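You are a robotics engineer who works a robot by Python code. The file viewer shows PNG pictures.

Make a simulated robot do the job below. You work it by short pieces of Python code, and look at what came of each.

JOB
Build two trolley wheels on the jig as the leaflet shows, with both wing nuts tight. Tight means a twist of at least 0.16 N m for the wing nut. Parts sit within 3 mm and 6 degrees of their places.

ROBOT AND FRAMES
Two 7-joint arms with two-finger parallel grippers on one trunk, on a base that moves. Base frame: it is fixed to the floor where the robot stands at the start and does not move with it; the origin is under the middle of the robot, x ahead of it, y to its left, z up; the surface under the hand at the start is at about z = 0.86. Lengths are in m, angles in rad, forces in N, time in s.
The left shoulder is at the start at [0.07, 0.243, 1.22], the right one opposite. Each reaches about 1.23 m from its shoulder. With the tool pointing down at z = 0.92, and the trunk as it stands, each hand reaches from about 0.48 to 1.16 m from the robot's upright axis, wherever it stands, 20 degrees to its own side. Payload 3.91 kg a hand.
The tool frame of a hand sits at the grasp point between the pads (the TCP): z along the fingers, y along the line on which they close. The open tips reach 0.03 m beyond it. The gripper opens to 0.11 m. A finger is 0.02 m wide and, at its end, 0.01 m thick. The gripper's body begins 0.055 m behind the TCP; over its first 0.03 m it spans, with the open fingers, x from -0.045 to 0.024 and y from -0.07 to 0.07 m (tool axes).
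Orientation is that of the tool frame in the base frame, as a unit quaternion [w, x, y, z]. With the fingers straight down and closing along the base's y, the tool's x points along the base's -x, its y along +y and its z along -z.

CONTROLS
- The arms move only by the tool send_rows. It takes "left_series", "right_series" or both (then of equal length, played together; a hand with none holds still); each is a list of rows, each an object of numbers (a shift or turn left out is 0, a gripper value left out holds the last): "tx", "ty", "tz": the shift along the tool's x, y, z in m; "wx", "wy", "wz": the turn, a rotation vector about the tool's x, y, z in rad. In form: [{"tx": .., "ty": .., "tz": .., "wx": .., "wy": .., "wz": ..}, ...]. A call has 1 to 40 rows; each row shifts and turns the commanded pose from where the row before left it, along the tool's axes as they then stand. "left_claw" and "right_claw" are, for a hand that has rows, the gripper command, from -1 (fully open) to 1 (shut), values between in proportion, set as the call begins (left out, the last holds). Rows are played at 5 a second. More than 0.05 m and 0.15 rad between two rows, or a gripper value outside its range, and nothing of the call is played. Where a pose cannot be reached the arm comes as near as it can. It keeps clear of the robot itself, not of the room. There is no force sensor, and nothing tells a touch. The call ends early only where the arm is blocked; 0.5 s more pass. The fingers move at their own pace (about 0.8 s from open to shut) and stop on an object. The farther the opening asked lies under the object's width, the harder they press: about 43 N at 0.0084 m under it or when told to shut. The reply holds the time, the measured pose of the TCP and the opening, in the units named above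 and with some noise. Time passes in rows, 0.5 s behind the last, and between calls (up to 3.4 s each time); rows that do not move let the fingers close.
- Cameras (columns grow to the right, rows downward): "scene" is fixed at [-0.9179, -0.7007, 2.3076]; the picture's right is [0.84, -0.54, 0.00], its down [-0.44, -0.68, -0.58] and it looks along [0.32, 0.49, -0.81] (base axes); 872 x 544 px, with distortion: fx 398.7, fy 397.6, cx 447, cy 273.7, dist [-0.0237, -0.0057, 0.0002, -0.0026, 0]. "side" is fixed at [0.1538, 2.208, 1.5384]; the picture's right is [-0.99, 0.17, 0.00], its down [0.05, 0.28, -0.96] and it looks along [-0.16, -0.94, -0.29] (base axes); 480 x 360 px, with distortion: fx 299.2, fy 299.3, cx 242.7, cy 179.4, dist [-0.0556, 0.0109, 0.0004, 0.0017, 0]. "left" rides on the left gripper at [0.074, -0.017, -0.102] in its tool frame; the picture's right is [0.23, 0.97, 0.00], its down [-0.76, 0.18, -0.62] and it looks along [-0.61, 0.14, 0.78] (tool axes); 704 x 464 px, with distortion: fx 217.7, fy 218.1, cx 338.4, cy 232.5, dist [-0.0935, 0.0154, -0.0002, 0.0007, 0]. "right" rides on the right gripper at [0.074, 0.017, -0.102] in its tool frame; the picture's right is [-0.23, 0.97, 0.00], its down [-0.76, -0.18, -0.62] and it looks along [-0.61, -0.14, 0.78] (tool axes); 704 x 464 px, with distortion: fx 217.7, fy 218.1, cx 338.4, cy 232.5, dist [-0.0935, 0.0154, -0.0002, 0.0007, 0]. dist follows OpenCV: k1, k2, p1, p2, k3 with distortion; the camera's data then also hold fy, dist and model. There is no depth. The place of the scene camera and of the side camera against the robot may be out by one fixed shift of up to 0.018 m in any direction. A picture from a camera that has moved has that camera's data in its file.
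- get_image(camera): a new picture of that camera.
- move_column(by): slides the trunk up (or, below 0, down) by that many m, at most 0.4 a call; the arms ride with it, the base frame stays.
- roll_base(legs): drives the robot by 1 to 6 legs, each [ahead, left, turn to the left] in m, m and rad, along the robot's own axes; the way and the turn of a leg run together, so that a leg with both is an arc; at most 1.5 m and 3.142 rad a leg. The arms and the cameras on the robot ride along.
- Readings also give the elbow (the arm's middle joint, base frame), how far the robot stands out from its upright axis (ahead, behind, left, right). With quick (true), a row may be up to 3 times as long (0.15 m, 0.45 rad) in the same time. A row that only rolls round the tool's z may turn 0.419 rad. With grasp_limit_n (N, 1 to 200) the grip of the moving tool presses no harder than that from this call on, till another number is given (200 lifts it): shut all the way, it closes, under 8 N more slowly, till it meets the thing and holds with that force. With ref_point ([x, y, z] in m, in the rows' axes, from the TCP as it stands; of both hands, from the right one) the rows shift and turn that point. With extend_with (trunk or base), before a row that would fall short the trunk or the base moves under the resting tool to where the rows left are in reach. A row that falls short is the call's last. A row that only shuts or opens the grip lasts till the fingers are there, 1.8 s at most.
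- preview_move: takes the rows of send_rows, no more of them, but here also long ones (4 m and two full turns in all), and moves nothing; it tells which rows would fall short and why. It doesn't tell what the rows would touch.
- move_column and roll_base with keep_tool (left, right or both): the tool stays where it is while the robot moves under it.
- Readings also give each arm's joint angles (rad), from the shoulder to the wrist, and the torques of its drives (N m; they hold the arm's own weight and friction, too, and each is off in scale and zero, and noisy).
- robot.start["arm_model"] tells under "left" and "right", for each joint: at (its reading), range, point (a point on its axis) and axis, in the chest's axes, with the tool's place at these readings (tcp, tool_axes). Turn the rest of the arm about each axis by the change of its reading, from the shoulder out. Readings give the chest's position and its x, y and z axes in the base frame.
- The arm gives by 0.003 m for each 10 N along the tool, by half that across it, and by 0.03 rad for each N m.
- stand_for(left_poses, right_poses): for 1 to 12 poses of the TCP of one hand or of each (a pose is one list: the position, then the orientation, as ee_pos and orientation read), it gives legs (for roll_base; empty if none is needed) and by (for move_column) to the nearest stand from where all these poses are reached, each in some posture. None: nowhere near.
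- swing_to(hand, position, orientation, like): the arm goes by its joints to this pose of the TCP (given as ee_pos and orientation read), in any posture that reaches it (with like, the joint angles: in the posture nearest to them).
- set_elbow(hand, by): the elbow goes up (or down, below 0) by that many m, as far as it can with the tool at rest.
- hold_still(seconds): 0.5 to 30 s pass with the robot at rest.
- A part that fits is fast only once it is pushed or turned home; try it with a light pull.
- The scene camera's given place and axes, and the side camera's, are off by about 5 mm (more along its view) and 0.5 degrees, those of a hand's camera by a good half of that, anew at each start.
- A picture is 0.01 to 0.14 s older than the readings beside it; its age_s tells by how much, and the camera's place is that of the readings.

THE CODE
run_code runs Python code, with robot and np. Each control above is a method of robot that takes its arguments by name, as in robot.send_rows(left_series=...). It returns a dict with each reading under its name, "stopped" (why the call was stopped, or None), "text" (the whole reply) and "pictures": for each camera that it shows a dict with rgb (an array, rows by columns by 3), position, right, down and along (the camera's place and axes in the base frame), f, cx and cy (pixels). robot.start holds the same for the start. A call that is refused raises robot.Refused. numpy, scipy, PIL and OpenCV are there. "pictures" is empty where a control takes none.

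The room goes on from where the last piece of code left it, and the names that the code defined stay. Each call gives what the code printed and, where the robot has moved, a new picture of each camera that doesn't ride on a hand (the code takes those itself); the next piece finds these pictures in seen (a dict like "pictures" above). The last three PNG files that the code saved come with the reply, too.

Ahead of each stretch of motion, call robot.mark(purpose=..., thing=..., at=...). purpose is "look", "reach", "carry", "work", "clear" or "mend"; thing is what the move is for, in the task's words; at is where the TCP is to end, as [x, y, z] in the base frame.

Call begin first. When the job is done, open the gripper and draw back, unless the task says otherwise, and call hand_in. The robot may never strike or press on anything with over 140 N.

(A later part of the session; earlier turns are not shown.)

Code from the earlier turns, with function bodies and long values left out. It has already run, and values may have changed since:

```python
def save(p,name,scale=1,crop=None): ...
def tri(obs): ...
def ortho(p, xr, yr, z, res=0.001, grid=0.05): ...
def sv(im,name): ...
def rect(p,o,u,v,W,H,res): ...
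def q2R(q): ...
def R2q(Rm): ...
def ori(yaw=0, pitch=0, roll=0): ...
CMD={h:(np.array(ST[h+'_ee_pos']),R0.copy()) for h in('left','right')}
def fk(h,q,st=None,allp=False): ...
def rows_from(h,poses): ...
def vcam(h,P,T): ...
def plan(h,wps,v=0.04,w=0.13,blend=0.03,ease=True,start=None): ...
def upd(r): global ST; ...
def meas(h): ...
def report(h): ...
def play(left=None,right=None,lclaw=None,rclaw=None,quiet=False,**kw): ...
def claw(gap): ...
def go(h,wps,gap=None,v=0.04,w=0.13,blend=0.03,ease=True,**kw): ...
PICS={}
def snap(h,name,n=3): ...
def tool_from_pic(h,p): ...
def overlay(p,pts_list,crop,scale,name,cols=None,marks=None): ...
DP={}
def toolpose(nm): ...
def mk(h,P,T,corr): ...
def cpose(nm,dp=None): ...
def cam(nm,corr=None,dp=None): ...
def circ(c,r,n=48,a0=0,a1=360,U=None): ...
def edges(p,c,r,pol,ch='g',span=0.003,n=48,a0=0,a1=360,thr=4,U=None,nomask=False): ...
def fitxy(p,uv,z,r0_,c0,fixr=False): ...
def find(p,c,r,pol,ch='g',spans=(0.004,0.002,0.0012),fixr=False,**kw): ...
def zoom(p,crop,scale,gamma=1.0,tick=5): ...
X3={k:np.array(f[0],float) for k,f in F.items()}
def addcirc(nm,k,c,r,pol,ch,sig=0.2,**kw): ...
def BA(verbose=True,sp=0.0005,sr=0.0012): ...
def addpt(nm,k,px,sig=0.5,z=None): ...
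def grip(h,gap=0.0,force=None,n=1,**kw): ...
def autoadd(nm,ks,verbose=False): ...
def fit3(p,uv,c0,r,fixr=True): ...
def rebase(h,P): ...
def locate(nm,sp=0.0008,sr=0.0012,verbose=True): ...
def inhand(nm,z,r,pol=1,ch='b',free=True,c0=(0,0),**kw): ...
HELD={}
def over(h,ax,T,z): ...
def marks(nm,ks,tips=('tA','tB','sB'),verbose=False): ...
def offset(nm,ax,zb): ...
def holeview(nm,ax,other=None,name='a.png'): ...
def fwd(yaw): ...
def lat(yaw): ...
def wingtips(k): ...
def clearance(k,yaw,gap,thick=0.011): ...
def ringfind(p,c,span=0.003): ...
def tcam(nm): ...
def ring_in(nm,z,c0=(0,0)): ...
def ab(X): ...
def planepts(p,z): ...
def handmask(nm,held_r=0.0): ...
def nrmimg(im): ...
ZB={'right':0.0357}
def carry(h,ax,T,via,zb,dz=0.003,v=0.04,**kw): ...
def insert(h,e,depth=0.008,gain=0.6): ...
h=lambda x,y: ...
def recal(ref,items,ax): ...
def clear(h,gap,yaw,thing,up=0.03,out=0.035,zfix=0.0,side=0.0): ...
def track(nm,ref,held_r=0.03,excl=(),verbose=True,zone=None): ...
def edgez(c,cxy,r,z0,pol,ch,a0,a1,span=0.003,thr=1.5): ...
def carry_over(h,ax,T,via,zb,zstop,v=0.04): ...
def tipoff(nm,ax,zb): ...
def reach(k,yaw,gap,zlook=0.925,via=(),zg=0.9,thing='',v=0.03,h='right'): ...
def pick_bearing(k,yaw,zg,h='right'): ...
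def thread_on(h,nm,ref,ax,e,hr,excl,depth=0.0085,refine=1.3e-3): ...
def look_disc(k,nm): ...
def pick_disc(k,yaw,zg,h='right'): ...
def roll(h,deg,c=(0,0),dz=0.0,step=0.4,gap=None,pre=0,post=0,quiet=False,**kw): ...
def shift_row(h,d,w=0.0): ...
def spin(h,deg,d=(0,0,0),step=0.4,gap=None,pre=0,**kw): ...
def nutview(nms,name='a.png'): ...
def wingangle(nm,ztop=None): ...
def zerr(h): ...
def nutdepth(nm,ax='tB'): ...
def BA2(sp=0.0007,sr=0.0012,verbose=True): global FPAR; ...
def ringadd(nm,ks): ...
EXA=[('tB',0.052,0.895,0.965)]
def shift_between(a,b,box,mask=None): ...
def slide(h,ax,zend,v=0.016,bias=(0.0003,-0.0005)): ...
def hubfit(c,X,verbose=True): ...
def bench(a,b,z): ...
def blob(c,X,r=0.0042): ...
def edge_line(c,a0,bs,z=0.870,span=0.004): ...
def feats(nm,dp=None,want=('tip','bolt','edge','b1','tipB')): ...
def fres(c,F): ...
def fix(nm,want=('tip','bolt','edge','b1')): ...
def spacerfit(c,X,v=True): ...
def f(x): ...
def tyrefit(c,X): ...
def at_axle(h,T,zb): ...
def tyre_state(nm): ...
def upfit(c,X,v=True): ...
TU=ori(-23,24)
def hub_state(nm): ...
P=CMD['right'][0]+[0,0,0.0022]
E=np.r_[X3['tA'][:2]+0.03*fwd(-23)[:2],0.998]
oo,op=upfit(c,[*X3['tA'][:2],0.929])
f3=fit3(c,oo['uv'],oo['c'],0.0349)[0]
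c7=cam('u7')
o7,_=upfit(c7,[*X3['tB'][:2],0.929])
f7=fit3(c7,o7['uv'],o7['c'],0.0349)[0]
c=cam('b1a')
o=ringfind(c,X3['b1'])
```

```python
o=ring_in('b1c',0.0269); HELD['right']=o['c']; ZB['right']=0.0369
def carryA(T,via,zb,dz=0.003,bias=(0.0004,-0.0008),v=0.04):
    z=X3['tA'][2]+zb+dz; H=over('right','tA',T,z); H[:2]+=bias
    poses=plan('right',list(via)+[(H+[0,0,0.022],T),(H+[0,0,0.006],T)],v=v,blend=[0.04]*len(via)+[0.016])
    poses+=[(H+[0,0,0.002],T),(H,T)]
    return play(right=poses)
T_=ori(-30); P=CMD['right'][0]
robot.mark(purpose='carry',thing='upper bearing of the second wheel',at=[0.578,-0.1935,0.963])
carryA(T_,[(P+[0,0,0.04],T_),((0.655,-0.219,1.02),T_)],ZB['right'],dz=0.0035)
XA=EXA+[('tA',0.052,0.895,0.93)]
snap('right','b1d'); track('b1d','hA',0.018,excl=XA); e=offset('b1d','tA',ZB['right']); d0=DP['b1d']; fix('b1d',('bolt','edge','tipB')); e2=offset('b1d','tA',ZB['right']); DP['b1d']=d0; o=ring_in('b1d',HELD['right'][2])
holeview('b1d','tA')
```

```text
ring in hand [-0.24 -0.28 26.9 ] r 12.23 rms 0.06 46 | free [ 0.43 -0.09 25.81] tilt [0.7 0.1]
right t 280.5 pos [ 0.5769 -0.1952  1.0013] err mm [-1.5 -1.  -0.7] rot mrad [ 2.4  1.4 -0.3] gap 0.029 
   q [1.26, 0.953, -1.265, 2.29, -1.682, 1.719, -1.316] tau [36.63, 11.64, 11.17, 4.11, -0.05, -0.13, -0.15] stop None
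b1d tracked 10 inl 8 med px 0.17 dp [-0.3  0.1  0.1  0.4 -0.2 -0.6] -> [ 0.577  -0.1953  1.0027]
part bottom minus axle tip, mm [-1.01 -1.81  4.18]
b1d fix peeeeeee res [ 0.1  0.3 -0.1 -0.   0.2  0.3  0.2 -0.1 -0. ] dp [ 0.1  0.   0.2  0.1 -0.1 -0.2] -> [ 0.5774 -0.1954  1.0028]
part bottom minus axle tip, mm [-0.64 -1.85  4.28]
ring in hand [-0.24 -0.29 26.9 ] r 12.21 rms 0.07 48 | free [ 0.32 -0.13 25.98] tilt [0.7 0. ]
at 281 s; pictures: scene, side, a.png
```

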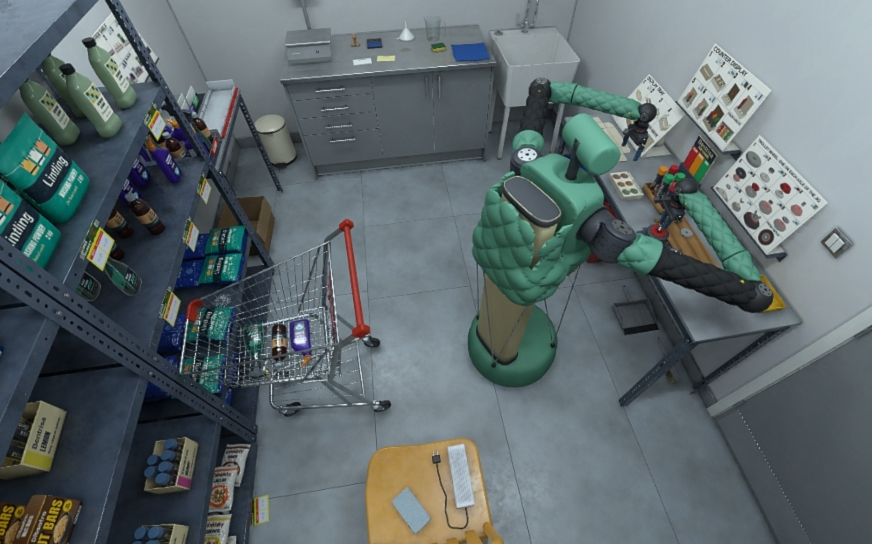

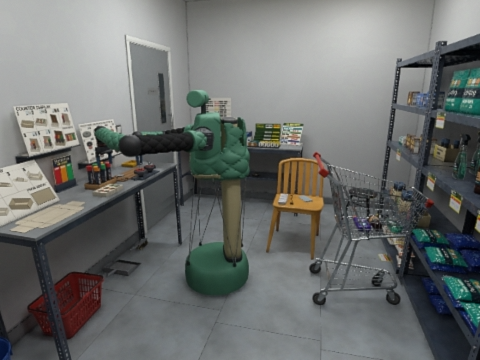

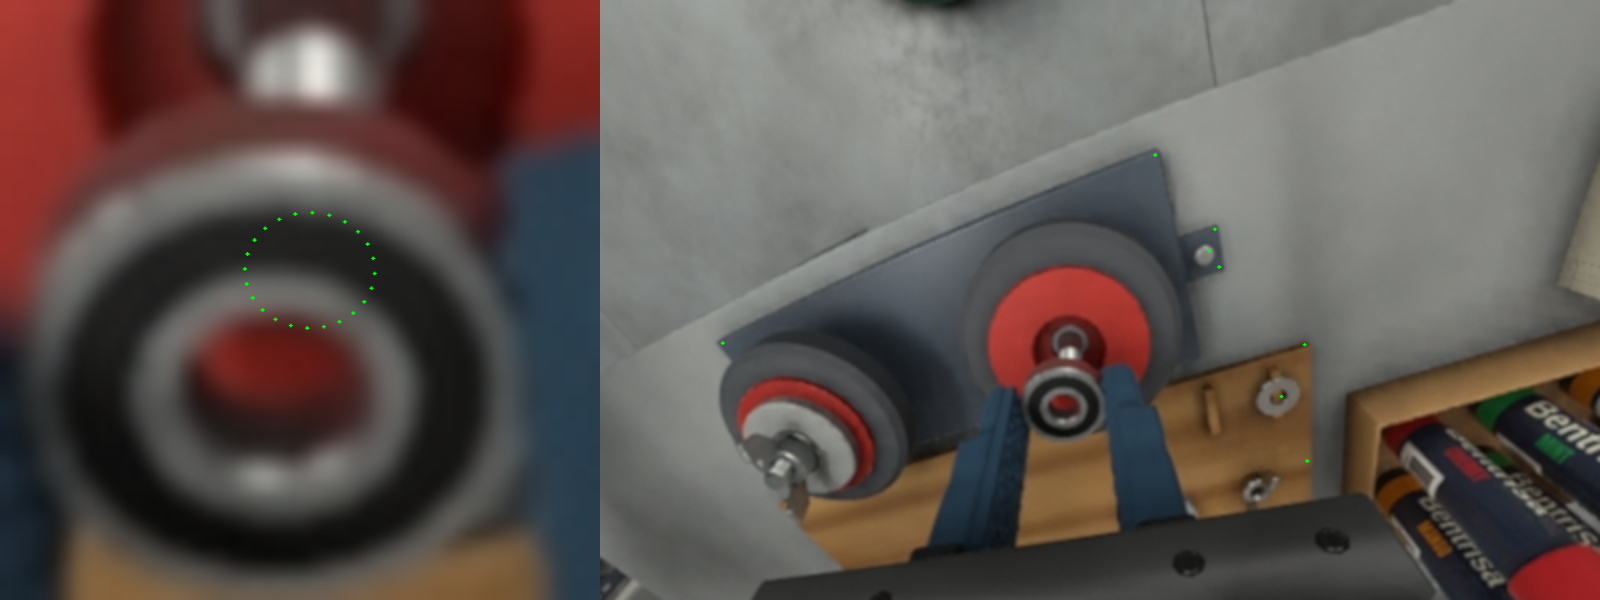

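```python
def both(nm,hr,excl):
    snap('right',nm); fix(nm,('bolt','edge','tipB')); d1=DP[nm].copy(); track(nm,'hA',hr,excl=excl); DP[nm]=(DP[nm]+d1)/2; return offset(nm,'tA',ZB['right'])
def thread(nm,e,hr,excl,depth=0.0075):
    if np.hypot(e[0],e[1])>0.0009 or e[2]>0.0035:
        P,T=CMD['right']; play(right=[(P-np.r_[0.75*e[:2],max(0,e[2]-0.0025)],T)],quiet=True); e=both(nm+'x',hr,excl)
        assert np.hypot(e[0],e[1])<0.0013
    insert('right',e,depth,gain=0.5)
    return both(nm,hr,excl)
e=thread('b1e',(e+e2)/2,0.018,XA); o=ring_in('b1e',HELD['right'][2]); holeview('b1e','tA')
```

```text
b1ex fix peeeeeee res [ 0.1  0.3  0.   0.1  0.2  0.4  0.1  0.2 -0.2] dp [-0.4  0.2  0.1  0.1  0.1 -0.2] -> [ 0.5784 -0.1942  1.0009]
b1ex tracked 13 inl 11 med px 0.10 dp [-0.9  0.2  0.7  0.1  0.1 -0.6] -> [ 0.5779 -0.1942  1.0015]
part bottom minus axle tip, mm [ 0.16 -0.64  2.72]
right t 282.2 pos [ 0.5786 -0.194   0.9923] err mm [-0.3 -1.5 -0.5] rot mrad [ 2.4  1.4 -0.3] gap 0.029 
   q [1.264, 0.949, -1.29, 2.285, -1.695, 1.702, -1.318] tau [36.59, 10.76, 10.94, 2.7, -0.1, -0.25, -0.14] stop None
b1e fix peeeeeee res [ 0.   0.4  0.1  0.2  0.1  0.2  0.3  0.2 -0.1] dp [-0.2 -0.1  0.2 -0.   0.  -0.3] -> [ 0.5788 -0.1935  0.9931]
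b1e tracked 13 inl 11 med px 0.23 dp [-0.6 -0.2 -0.   0.2  0.2 -2. ] -> [ 0.5785 -0.1935  0.9929]
part bottom minus axle tip, mm [ 0.59  0.02 -5.51]
ring in hand [-0.25 -0.29 26.9 ] r 12.2 rms 0.06 47 | free [ 0.23 -0.16 26.11] tilt [0.7 0.2]
at 282 s; pictures: scene, side, a.png
```

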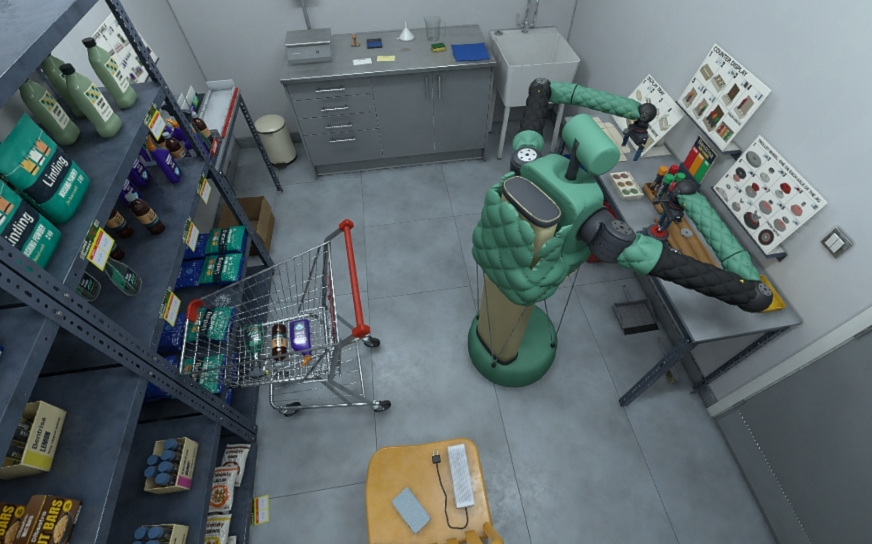

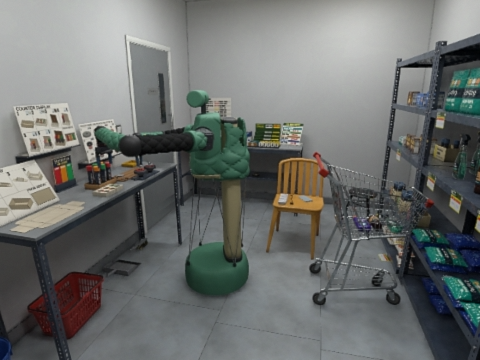

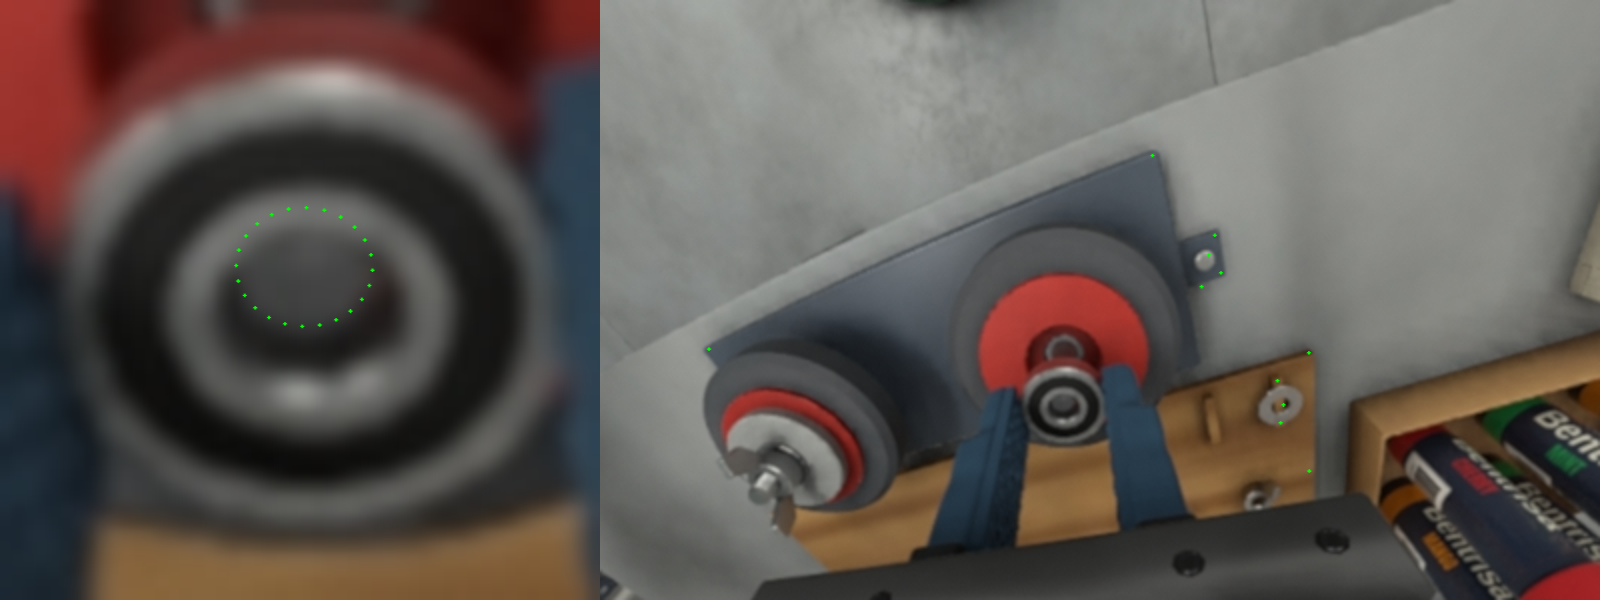

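```python
slide('right','tA',0.9626,v=0.012,bias=(0.0002,0.0004))
snap('right','b1f'); fix('b1f',('bolt','edge','tip')); e=offset('b1f','tA',ZB['right']); o=ring_in('b1f',HELD['right'][2]); print('bottom',X3['tA'][2]+e[2])
sv(np.hstack([zoom(PICS[n],(275,140,395,260),7,0.8,tick=0) for n in('b1f','b3f')]),'a.png'); print(cpose('b3f')[0])
```

```text
right t 283.7 pos [ 0.5794 -0.1948  0.9629] err mm [ 1.2 -1.8  0.3] rot mrad [ 4.9  2.8 -0.3] gap 0.029 
   q [1.225, 0.951, -1.312, 2.276, -1.744, 1.674, -1.328] tau [36.38, 12.77, 11.27, 2.29, -0.57, -0.26, -0.15] stop None
b1f fix ppeeeeeee res [-0.2 -0.3  0.3  0.2 -0.3 -0.1 -0.2  0.1  0.2 -0.1 -0. ] dp [ 0.   0.1 -0.2  0.1 -0.4 -0.1] -> [ 0.5788 -0.1936  0.9631]
part bottom minus axle tip, mm [ 7.100e-01 -3.000e-02 -3.539e+01]
ring in hand [-0.3 -0.3 26.9] r 12.27 rms 0.05 38 | free [ 0.29 -0.15 25.94] tilt [-0.  -0.1]
bottom 0.9262089098446624
[ 0.52192222 -0.32564859  0.96378172]
at 284 s; pictures: scene, side, a.png
```

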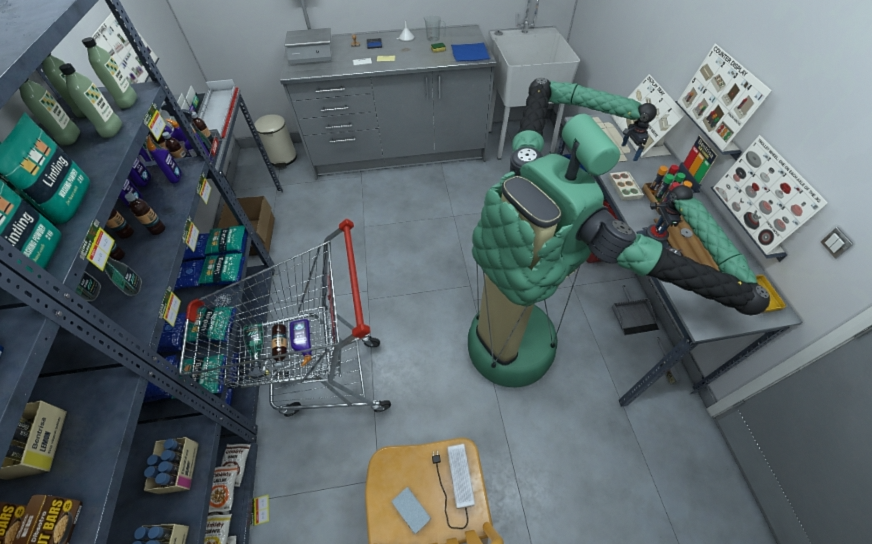

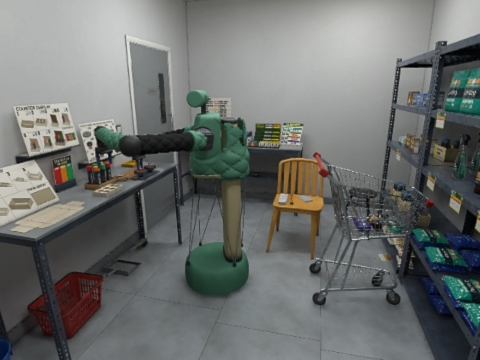

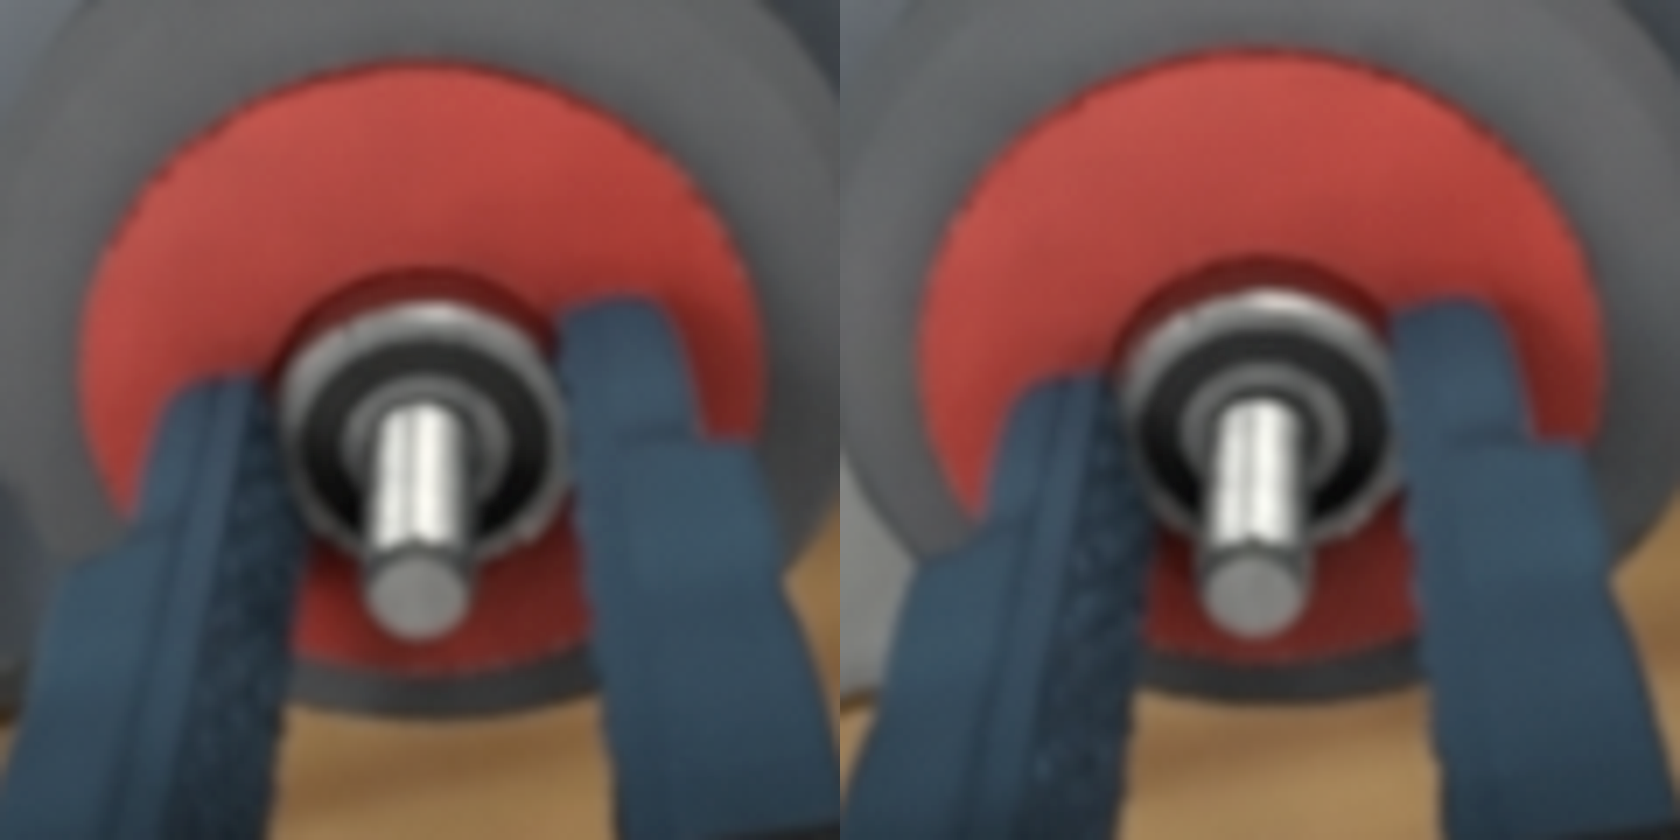

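```python
clear('right',0.07,-30,'upper bearing of the second wheel',up=0.025,out=0.035,zfix=0.0005)
snap('right','b1g'); fix('b1g',('bolt','edge','tip')); c=cam('b1g'); o=ringfind(c,[*X3['tA'][:2],0.930]); f3=fit3(c,o['uv'],o['c'],0.01217)[0]; print(np.round(o['c'],4),o['r'],np.round(f3[:3],4),np.round(np.degrees(f3[3:]),1))
cb=cam('b3g'); ob=ringfind(cb,[*X3['tB'][:2],0.930]); f3b=fit3(cb,ob['uv'],ob['c'],0.01217)[0]; print(np.round(ob['c'],4),ob['r'],np.round(f3b[:3],4),np.round(np.degrees(f3b[3:]),1))
sv(np.hstack([zoom(PICS[n],(265,70,405,210),6,0.8,tick=0) for n in('b1g','b3g')]),'a.png')
cl=[(y,round(clearance('d1',y,0.07)[0]*1e3,1),clearance('d1',y,0.07)[1]) for y in range(-60,11,10)]; print(cl)
assert f3[2]<0.932 and clearance('d1',-30,0.07)[0]>0.006
reach('d1',-30,0.07,thing='upper disc of the second wheel',zg=0.8995,v=0.035)
snap('right','d1a'); c=cam('d1a'); o=find(c,X3['d1'],0.028,1,'b',spans=(0.004,0.002,0.0015)); print(np.round((o['c']-X3['d1'])*1e3,2),o['r'],o['rms'],o['n']); overlay(c,[o['uv']],(104,0,704,340),2,'b.png');
```

```text
right t 285.9 pos [ 0.6079 -0.2101  0.9888] err mm [-0.6  0.4  0.7] rot mrad [ 3.   3.3 -0.3] gap 0.0699 
   q [1.257, 0.96, -1.283, 2.222, -1.7, 1.698, -1.391] tau [37.3, 9.79, 11.69, 3.37, -0.11, -0.02, -0.1] stop None
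b1g fix ppeeeeeee res [ 0.6  0.  -0.5  1.3  0.3  0.5  0.4  0.7  0.8  0.7  0.6] dp [-0.8 -0.1  0.3 -0.5  0.8 -0.7] -> [ 0.6071 -0.2098  0.9891]
[ 0.579  -0.1954  0.93  ] 0.012501316232495953 [ 0.5779 -0.194   0.9358] [ 2.  -4.3]
[ 0.521  -0.3261  0.93  ] 0.012146946035635622 [ 0.521  -0.3261  0.9296] [0.5 0.2]
[(-60, np.float64(18.7), 'n2'), (-50, np.float64(11.4), 'n2'), (-40, np.float64(9.7), 'n2'), (-30, np.float64(10.2), 'n2'), (-20, np.float64(9.4), 'n2'), (-10, np.float64(12.4), 'n2'), (0, np.float64(16.7), 'n2'), (10, np.float64(19.1), 'n2')]
Traceback (most recent call last):
  File "code153", line 6, in <module>
    assert f3[2]<0.932 and clearance('d1',-30,0.07)[0]>0.006
           ^^^^^^^^^^^^^^^^^^^^^^^^^^^^^^^^^^^^^^^^^^^^^^^^^
AssertionError
at 286 s; pictures: scene, side, a.png
```

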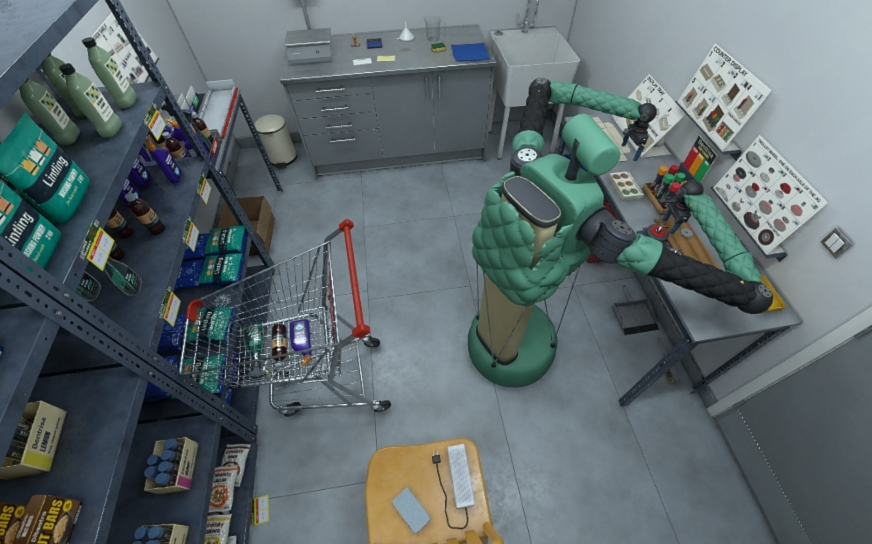

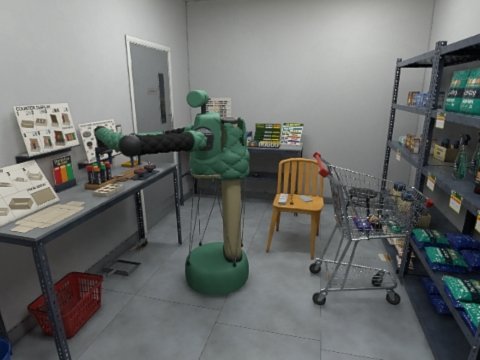

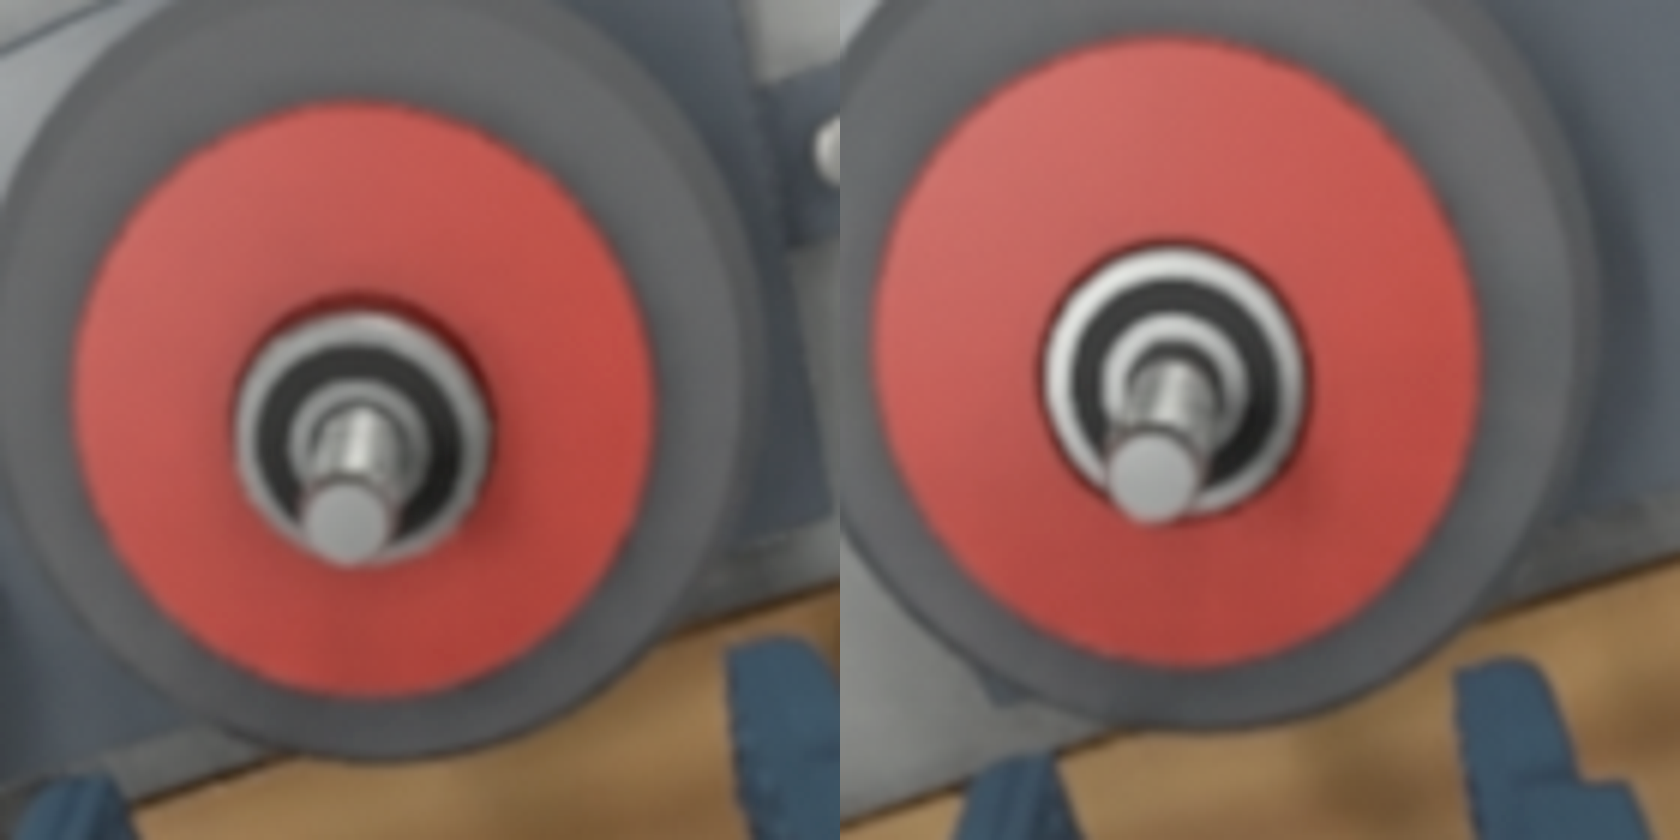

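```python
A0=np.array([0.5780,-0.1935]); robot.mark(purpose='mend',thing='upper bearing of the second wheel',at=[*A0,0.9635])
go('right',[((*(A0+0.004*fwd(-30)[:2]),0.984),T_),((*A0,0.9745),T_)],gap=0.019,v=0.012,blend=0.01,grasp_limit_n=200)
snap('right','b1h'); fix('b1h',('bolt','edge','tip')); print('tips z',cpose('b1h')[0][2]-0.0335, np.round((cpose('b1h')[0][:2]-X3['tA'][:2])*1e3,1))
sv(zoom(PICS['b1h'],(265,130,405,260),7,0.8,tick=0),'a.png')
```

```text
right t 287.4 pos [ 0.5795 -0.1939  0.9746] err mm [ 1.5 -0.4  0.1] rot mrad [ 0.   0.  -0.3] gap 0.0198 
   q [1.234, 0.948, -1.297, 2.281, -1.728, 1.693, -1.321] tau [36.53, 11.3, 10.86, 4.75, 0.03, -0.03, -0.12] stop None
b1h fix ppeeeeeee res [-0.2 -0.5  0.2  1.   0.3  0.3  0.2 -0.1  0.2  0.1 -0.1] dp [-0.3 -0.2 -0.2 -0.  -0.4 -0.8] -> [ 0.5784 -0.1933  0.9748]
tips z 0.9412914953475768 [0.4 0.4]
at 287 s; pictures: scene, side, a.png
```

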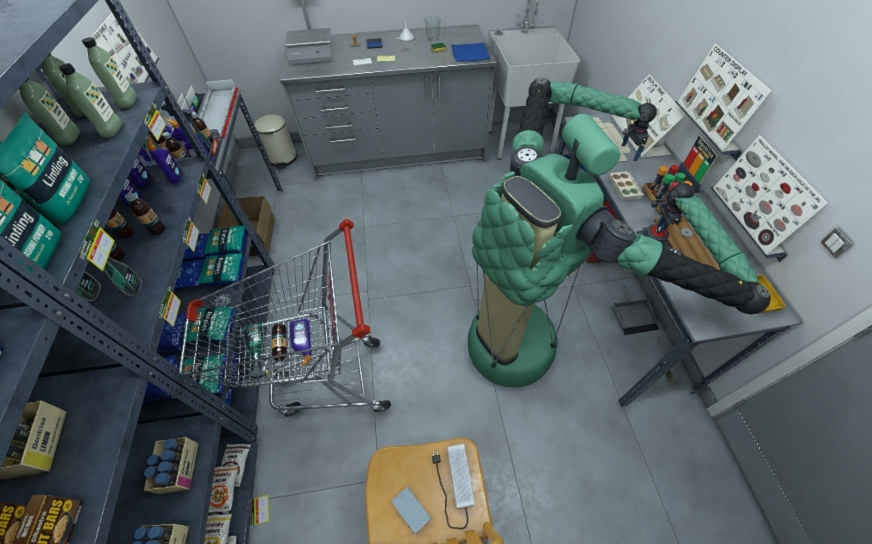

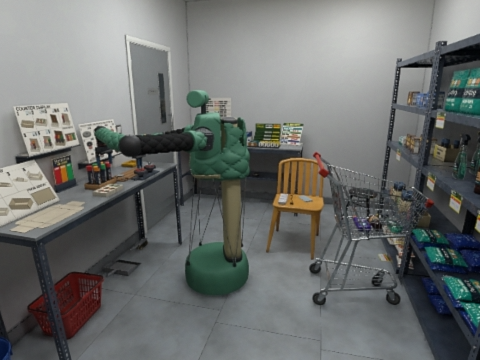

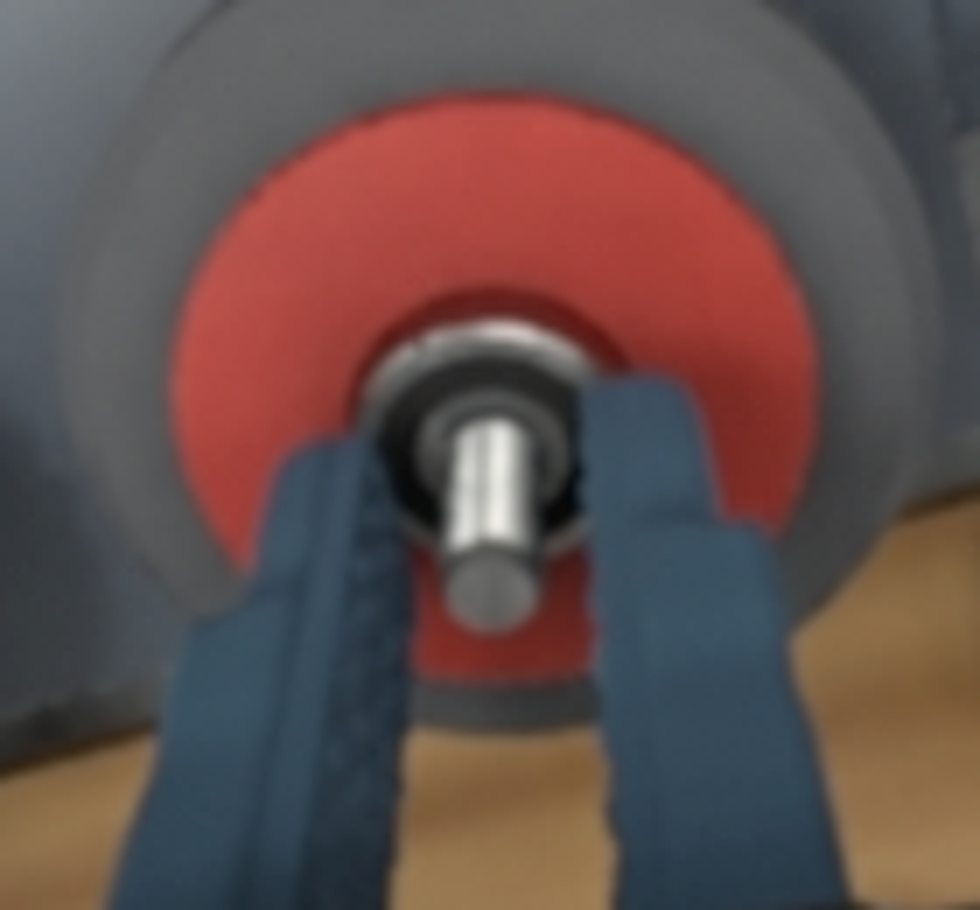

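```python
robot.mark(purpose='work',thing='upper bearing of the second wheel',at=[*A0,0.9625])
go('right',[((*A0,0.9622),T_)],v=0.0035)
snap('right','b1i'); fix('b1i',('bolt','edge','tip')); print('tips z',cpose('b1i')[0][2]-0.0335, np.round((cpose('b1i')[0][:2]-X3['tA'][:2])*1e3,1))
sv(np.hstack([zoom(PICS[n],(275,140,395,260),7,0.8,tick=0) for n in('b1i','b1f')]),'a.png')
```

```text
right t 288.5 pos [ 0.5796 -0.1955  0.9613] err mm [ 1.6 -2.  -0.9] rot mrad [ 0.5  1.9 -0.3] gap 0.0198 
   q [1.216, 0.949, -1.306, 2.274, -1.749, 1.681, -1.33] tau [36.3, 11.79, 10.5, 3.26, -0.1, -0.08, -0.09] stop None
b1i fix ppeeeeeee res [-0.4 -0.4  0.9  0.5 -0.1  0.2 -0.1 -0.   0.1 -0.  -0.1] dp [ 0.   0.6  0.1  0.6 -0.8 -0.4] -> [ 0.5793 -0.1944  0.9623]
tips z 0.9288466892773712 [ 1.3 -0.6]
at 289 s; pictures: scene, side, a.png
```

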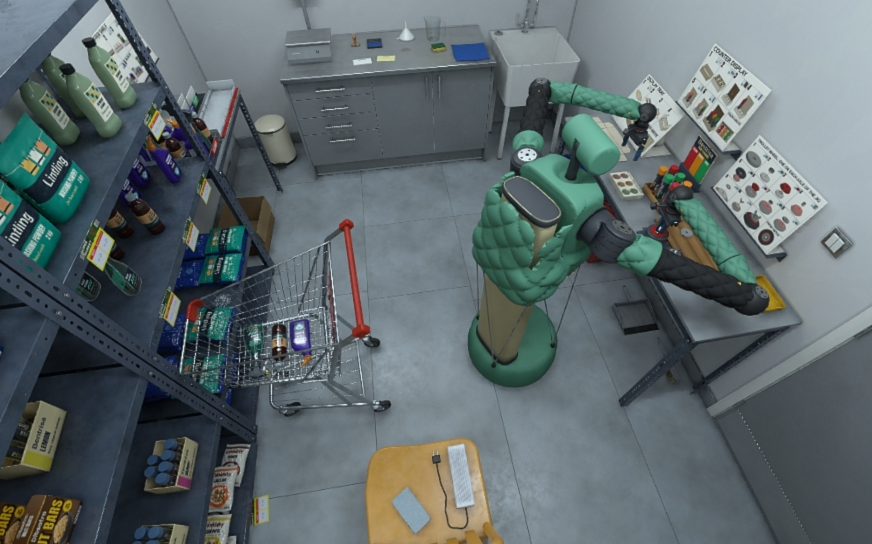

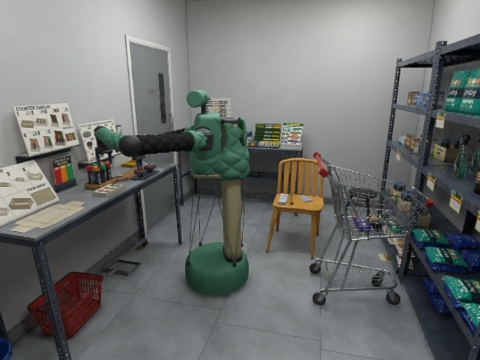

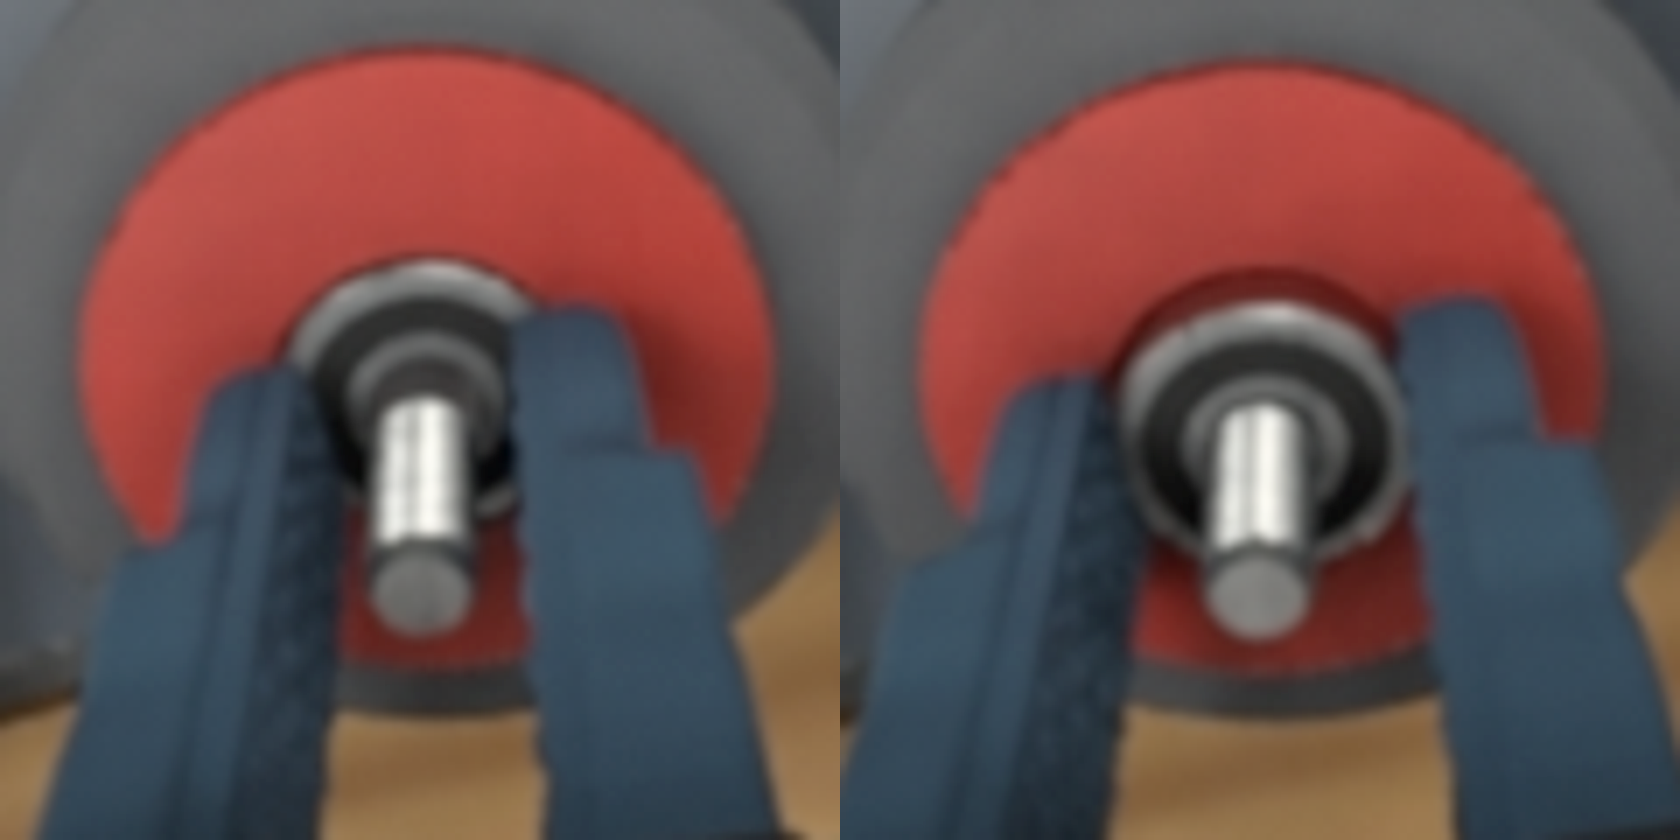

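```python
P=CMD['right'][0]; E=P+0.035*fwd(-30)+[0,0,0.026]; robot.mark(purpose='clear',thing='upper bearing of the second wheel',at=E.tolist())
go('right',[(P+[0,0,0.018],T_),(E,T_)],gap=0.07,v=0.022,blend=0.012)
snap('right','b1j'); fix('b1j',('bolt','edge','tip')); c=cam('b1j'); o=ringfind(c,[*X3['tA'][:2],0.930]); f3=fit3(c,o['uv'],o['c'],0.01217)[0]; print(np.round(o['c'],4),o['r'],np.round(f3[:3],4),np.round(np.degrees(f3[3:]),1))
sv(np.hstack([zoom(PICS[n],(265,70,405,210),6,0.8,tick=0) for n in('b1j','b3g')]),'a.png')
assert f3[2]<0.9318
reach('d1',-30,0.07,thing='upper disc of the second wheel',zg=0.8995,v=0.035)
snap('right','d1a'); c=cam('d1a'); o=find(c,X3['d1'],0.028,1,'b',spans=(0.004,0.002,0.0015)); print(np.round((o['c']-X3['d1'])*1e3,2),o['r'],o['rms'],o['n']); overlay(c,[o['uv']],(104,0,704,340),2,'b.png');
```

```text
right t 289.8 pos [ 0.6068 -0.211   0.9863] err mm [-1.5  0.  -1.9] rot mrad [ 1.6  5.8 -0.3] gap 0.0699 
   q [1.251, 0.96, -1.286, 2.222, -1.707, 1.695, -1.389] tau [36.05, 10.4, 10.68, 3.49, -0.05, -0.03, -0.22] stop None
b1j fix ppeeeeeee res [0.3 0.2 0.4 1.5 0.3 0.4 0.4 0.6 0.9 1.  0.8] dp [-0.1  0.7  1.2  0.4  0.5 -1. ] -> [ 0.6067 -0.2098  0.9882]
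[ 0.578  -0.1937  0.93  ] 0.012150817262261021 [ 0.578  -0.1937  0.9296] [0.1 0.4]
right t 291.5 pos [ 0.7461 -0.2553  0.9256] err mm [-1.7 -1.2  0.6] rot mrad [ 1.6  5.8 -0.3] gap 0.0699 
   q [1.218, 0.888, -1.306, 1.878, -1.789, 1.621, -1.663] tau [43.01, 12.78, 12.85, 5.34, -0.11, -0.08, -0.06] stop None
[-0.67 -0.83  0.  ] 0.027790933208338982 0.00013467383503268512 44
at 291 s; pictures: scene, side, a.png, b.png
```

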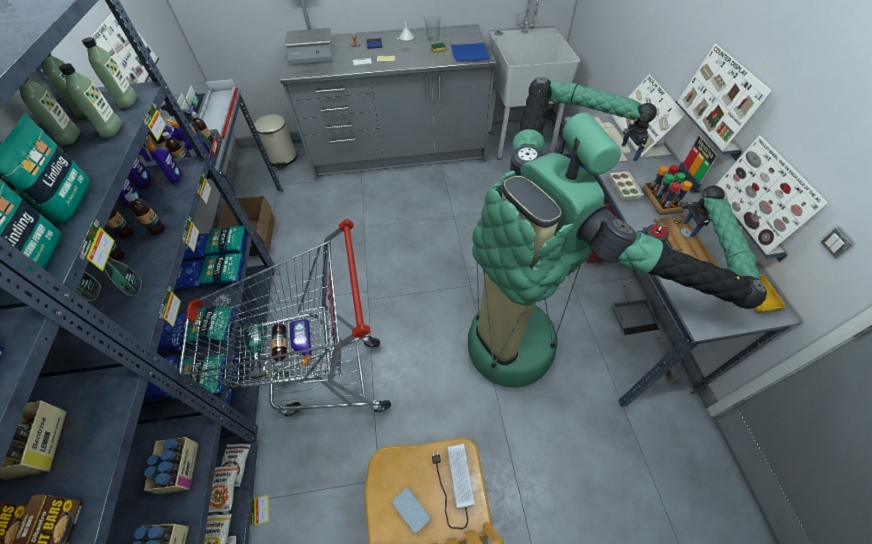

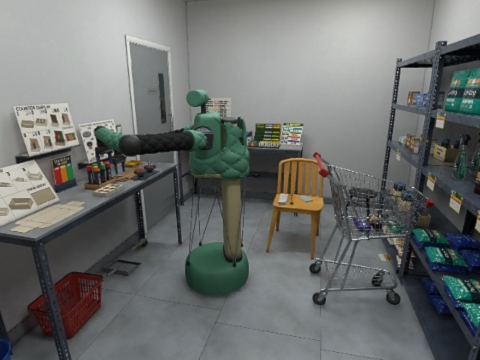

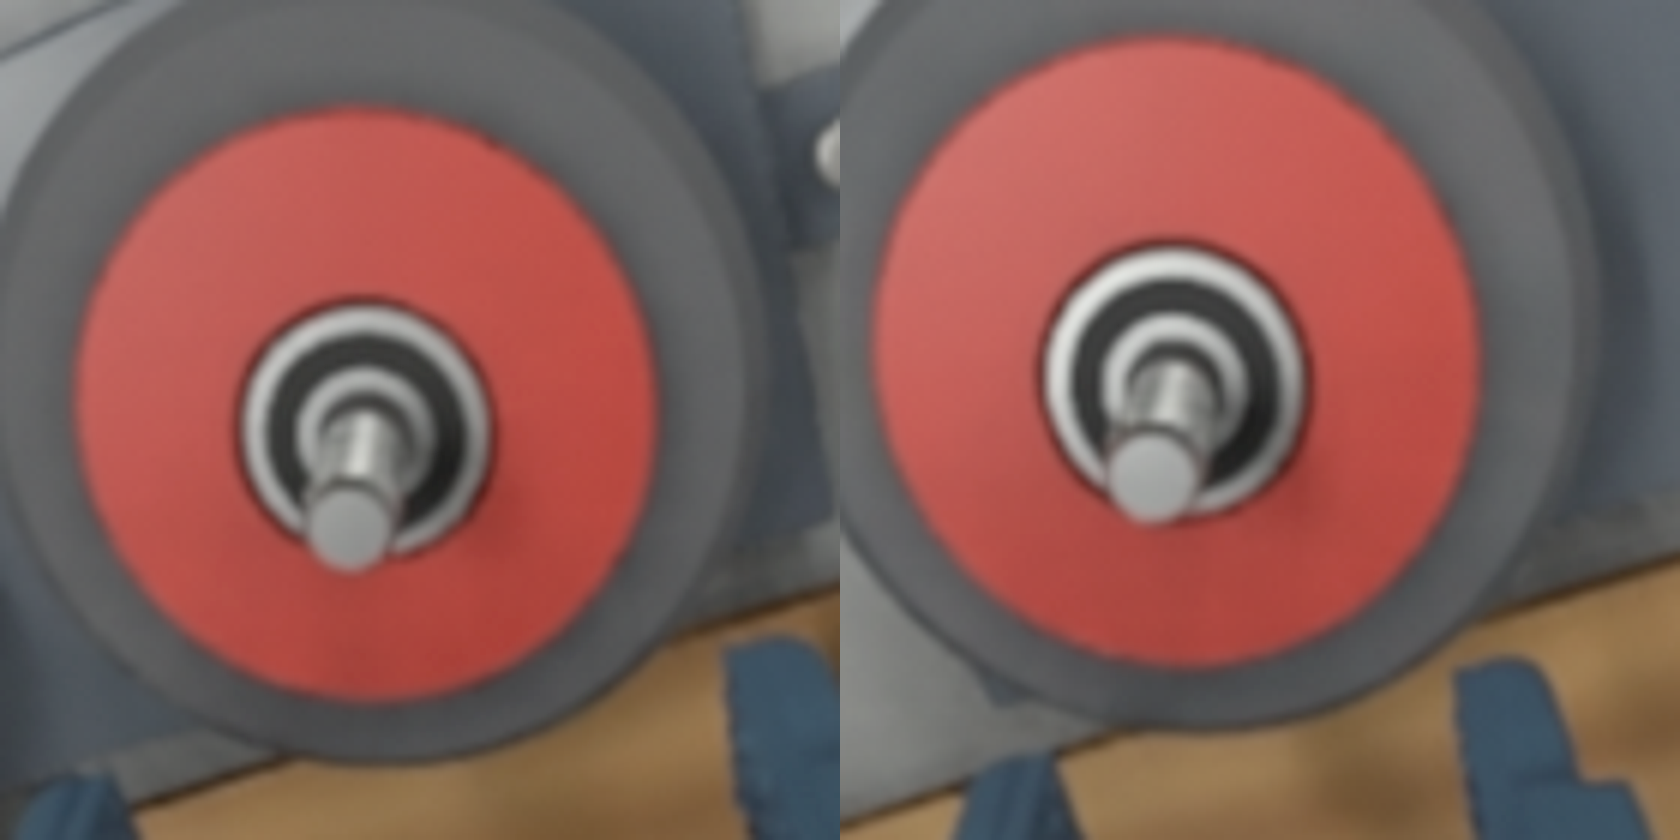

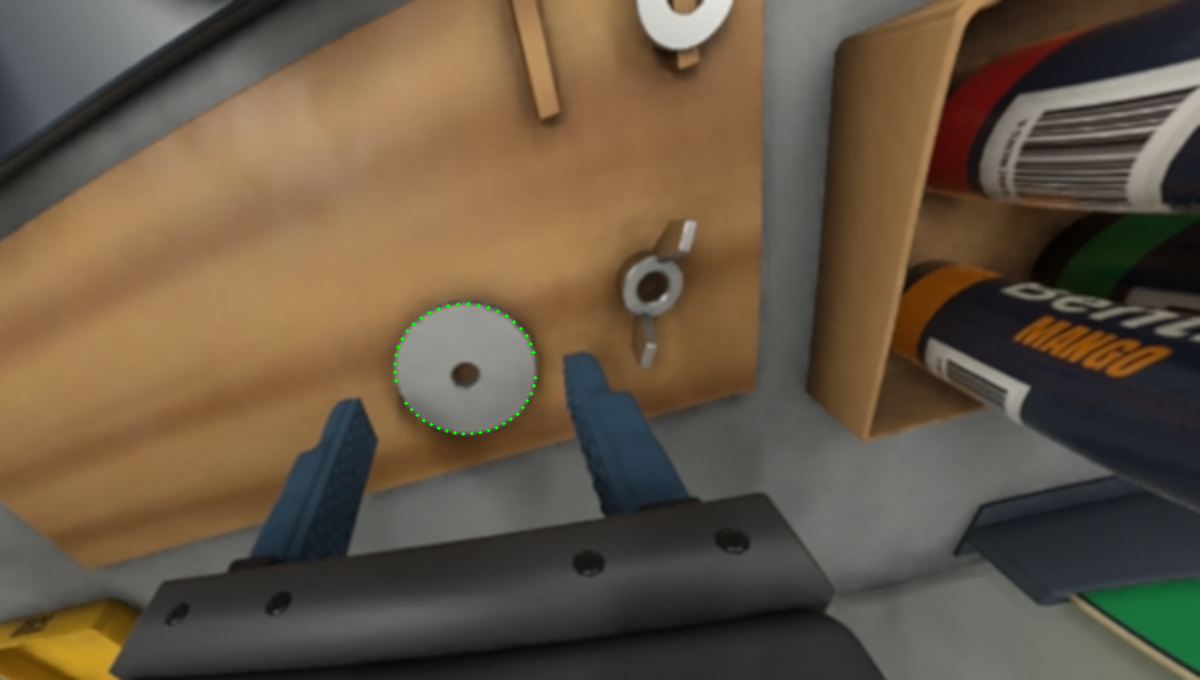

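```python
pick_disc('d1',-30,0.8998)
print(HELD['right'],ZB['right']); P=CMD['right'][0]
robot.mark(purpose='carry',thing='upper disc of the second wheel',at=[0.578,-0.1935,0.964])
carryA(T_,[(P+[0,0,0.04],T_),((0.675,-0.228,1.02),T_)],ZB['right'],dz=0.0035,bias=(0.0005,0.0))
e=both('d1d',0.03,XA); o=inhand('d1d',HELD['right'][2],0.028); holeview('d1d','tA')
```

```text
right t 292.7 pos [ 0.7491 -0.2535  0.9   ] err mm [1.3 0.6 0.2] rot mrad [ 1.   3.9 -0.3] gap 0.0699 
   q [1.192, 0.883, -1.318, 1.866, -1.815, 1.592, -1.669] tau [43.15, 13.16, 12.72, 5.98, -0.02, -0.13, -0.05] stop None
in hand [-0.3  -1.15 27.79] r 27.93 rms 0.16 66 | free [-0.8  -1.35 28.77] tilt deg [-1.1  0.4]
right t 293.9 pos [ 0.7487 -0.2531  0.8999] err mm [0.9 1.  0.1] rot mrad [-1.9  0.5 -0.3] gap 0.0545 
   q [1.192, 0.883, -1.319, 1.868, -1.819, 1.592, -1.667] tau [41.95, 12.23, 12.2, 6.02, 0.04, -0.1, -0.12] stop None
in hand [-0.39 -0.2  27.64] r 27.99 rms 0.11 54 | free [-0.53 -0.27 27.95] tilt deg [-0.4  0.2]
in hand [-0.48 -0.22 27.8 ] r 28.02 rms 0.12 54 | free [-0.53 -0.27 27.95] tilt deg [-0.4  0.2]
[-0.00048032 -0.00022268  0.02779617] 0.03529616673205822
right t 296.2 pos [ 0.5779 -0.1915  1.0008] err mm [-0.3  1.8  0.4] rot mrad [-1.9  0.5 -0.3] gap 0.0545 
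   q [1.272, 0.942, -1.283, 2.285, -1.682, 1.717, -1.309] tau [37.0, 10.24, 10.95, 3.8, -0.07, -0.17, -0.05] stop None
d1d fix peeeeeee res [ 0.2  0.3 -0.1 -0.   0.1  0.1  0.   0.1  0. ] dp [ 0.5 -0.1  0.2  0.  -0.3 -0.2] -> [ 0.5787 -0.1912  1.0015]
d1d tracked 14 inl 11 med px 0.32 dp [ 0.  -0.2 -0.2  0.2 -0.6 -0.1] -> [ 0.5782 -0.1914  1.0011]
part bottom minus axle tip, mm [0.63 1.95 4.4 ]
in hand [ 0.66  0.88 27.8 ] r 28.64 rms 0.44 52 | free [ 0.53  0.19 29.02] tilt deg [-5.1 -0.5]
at 296 s; pictures: scene, side, a.png
```

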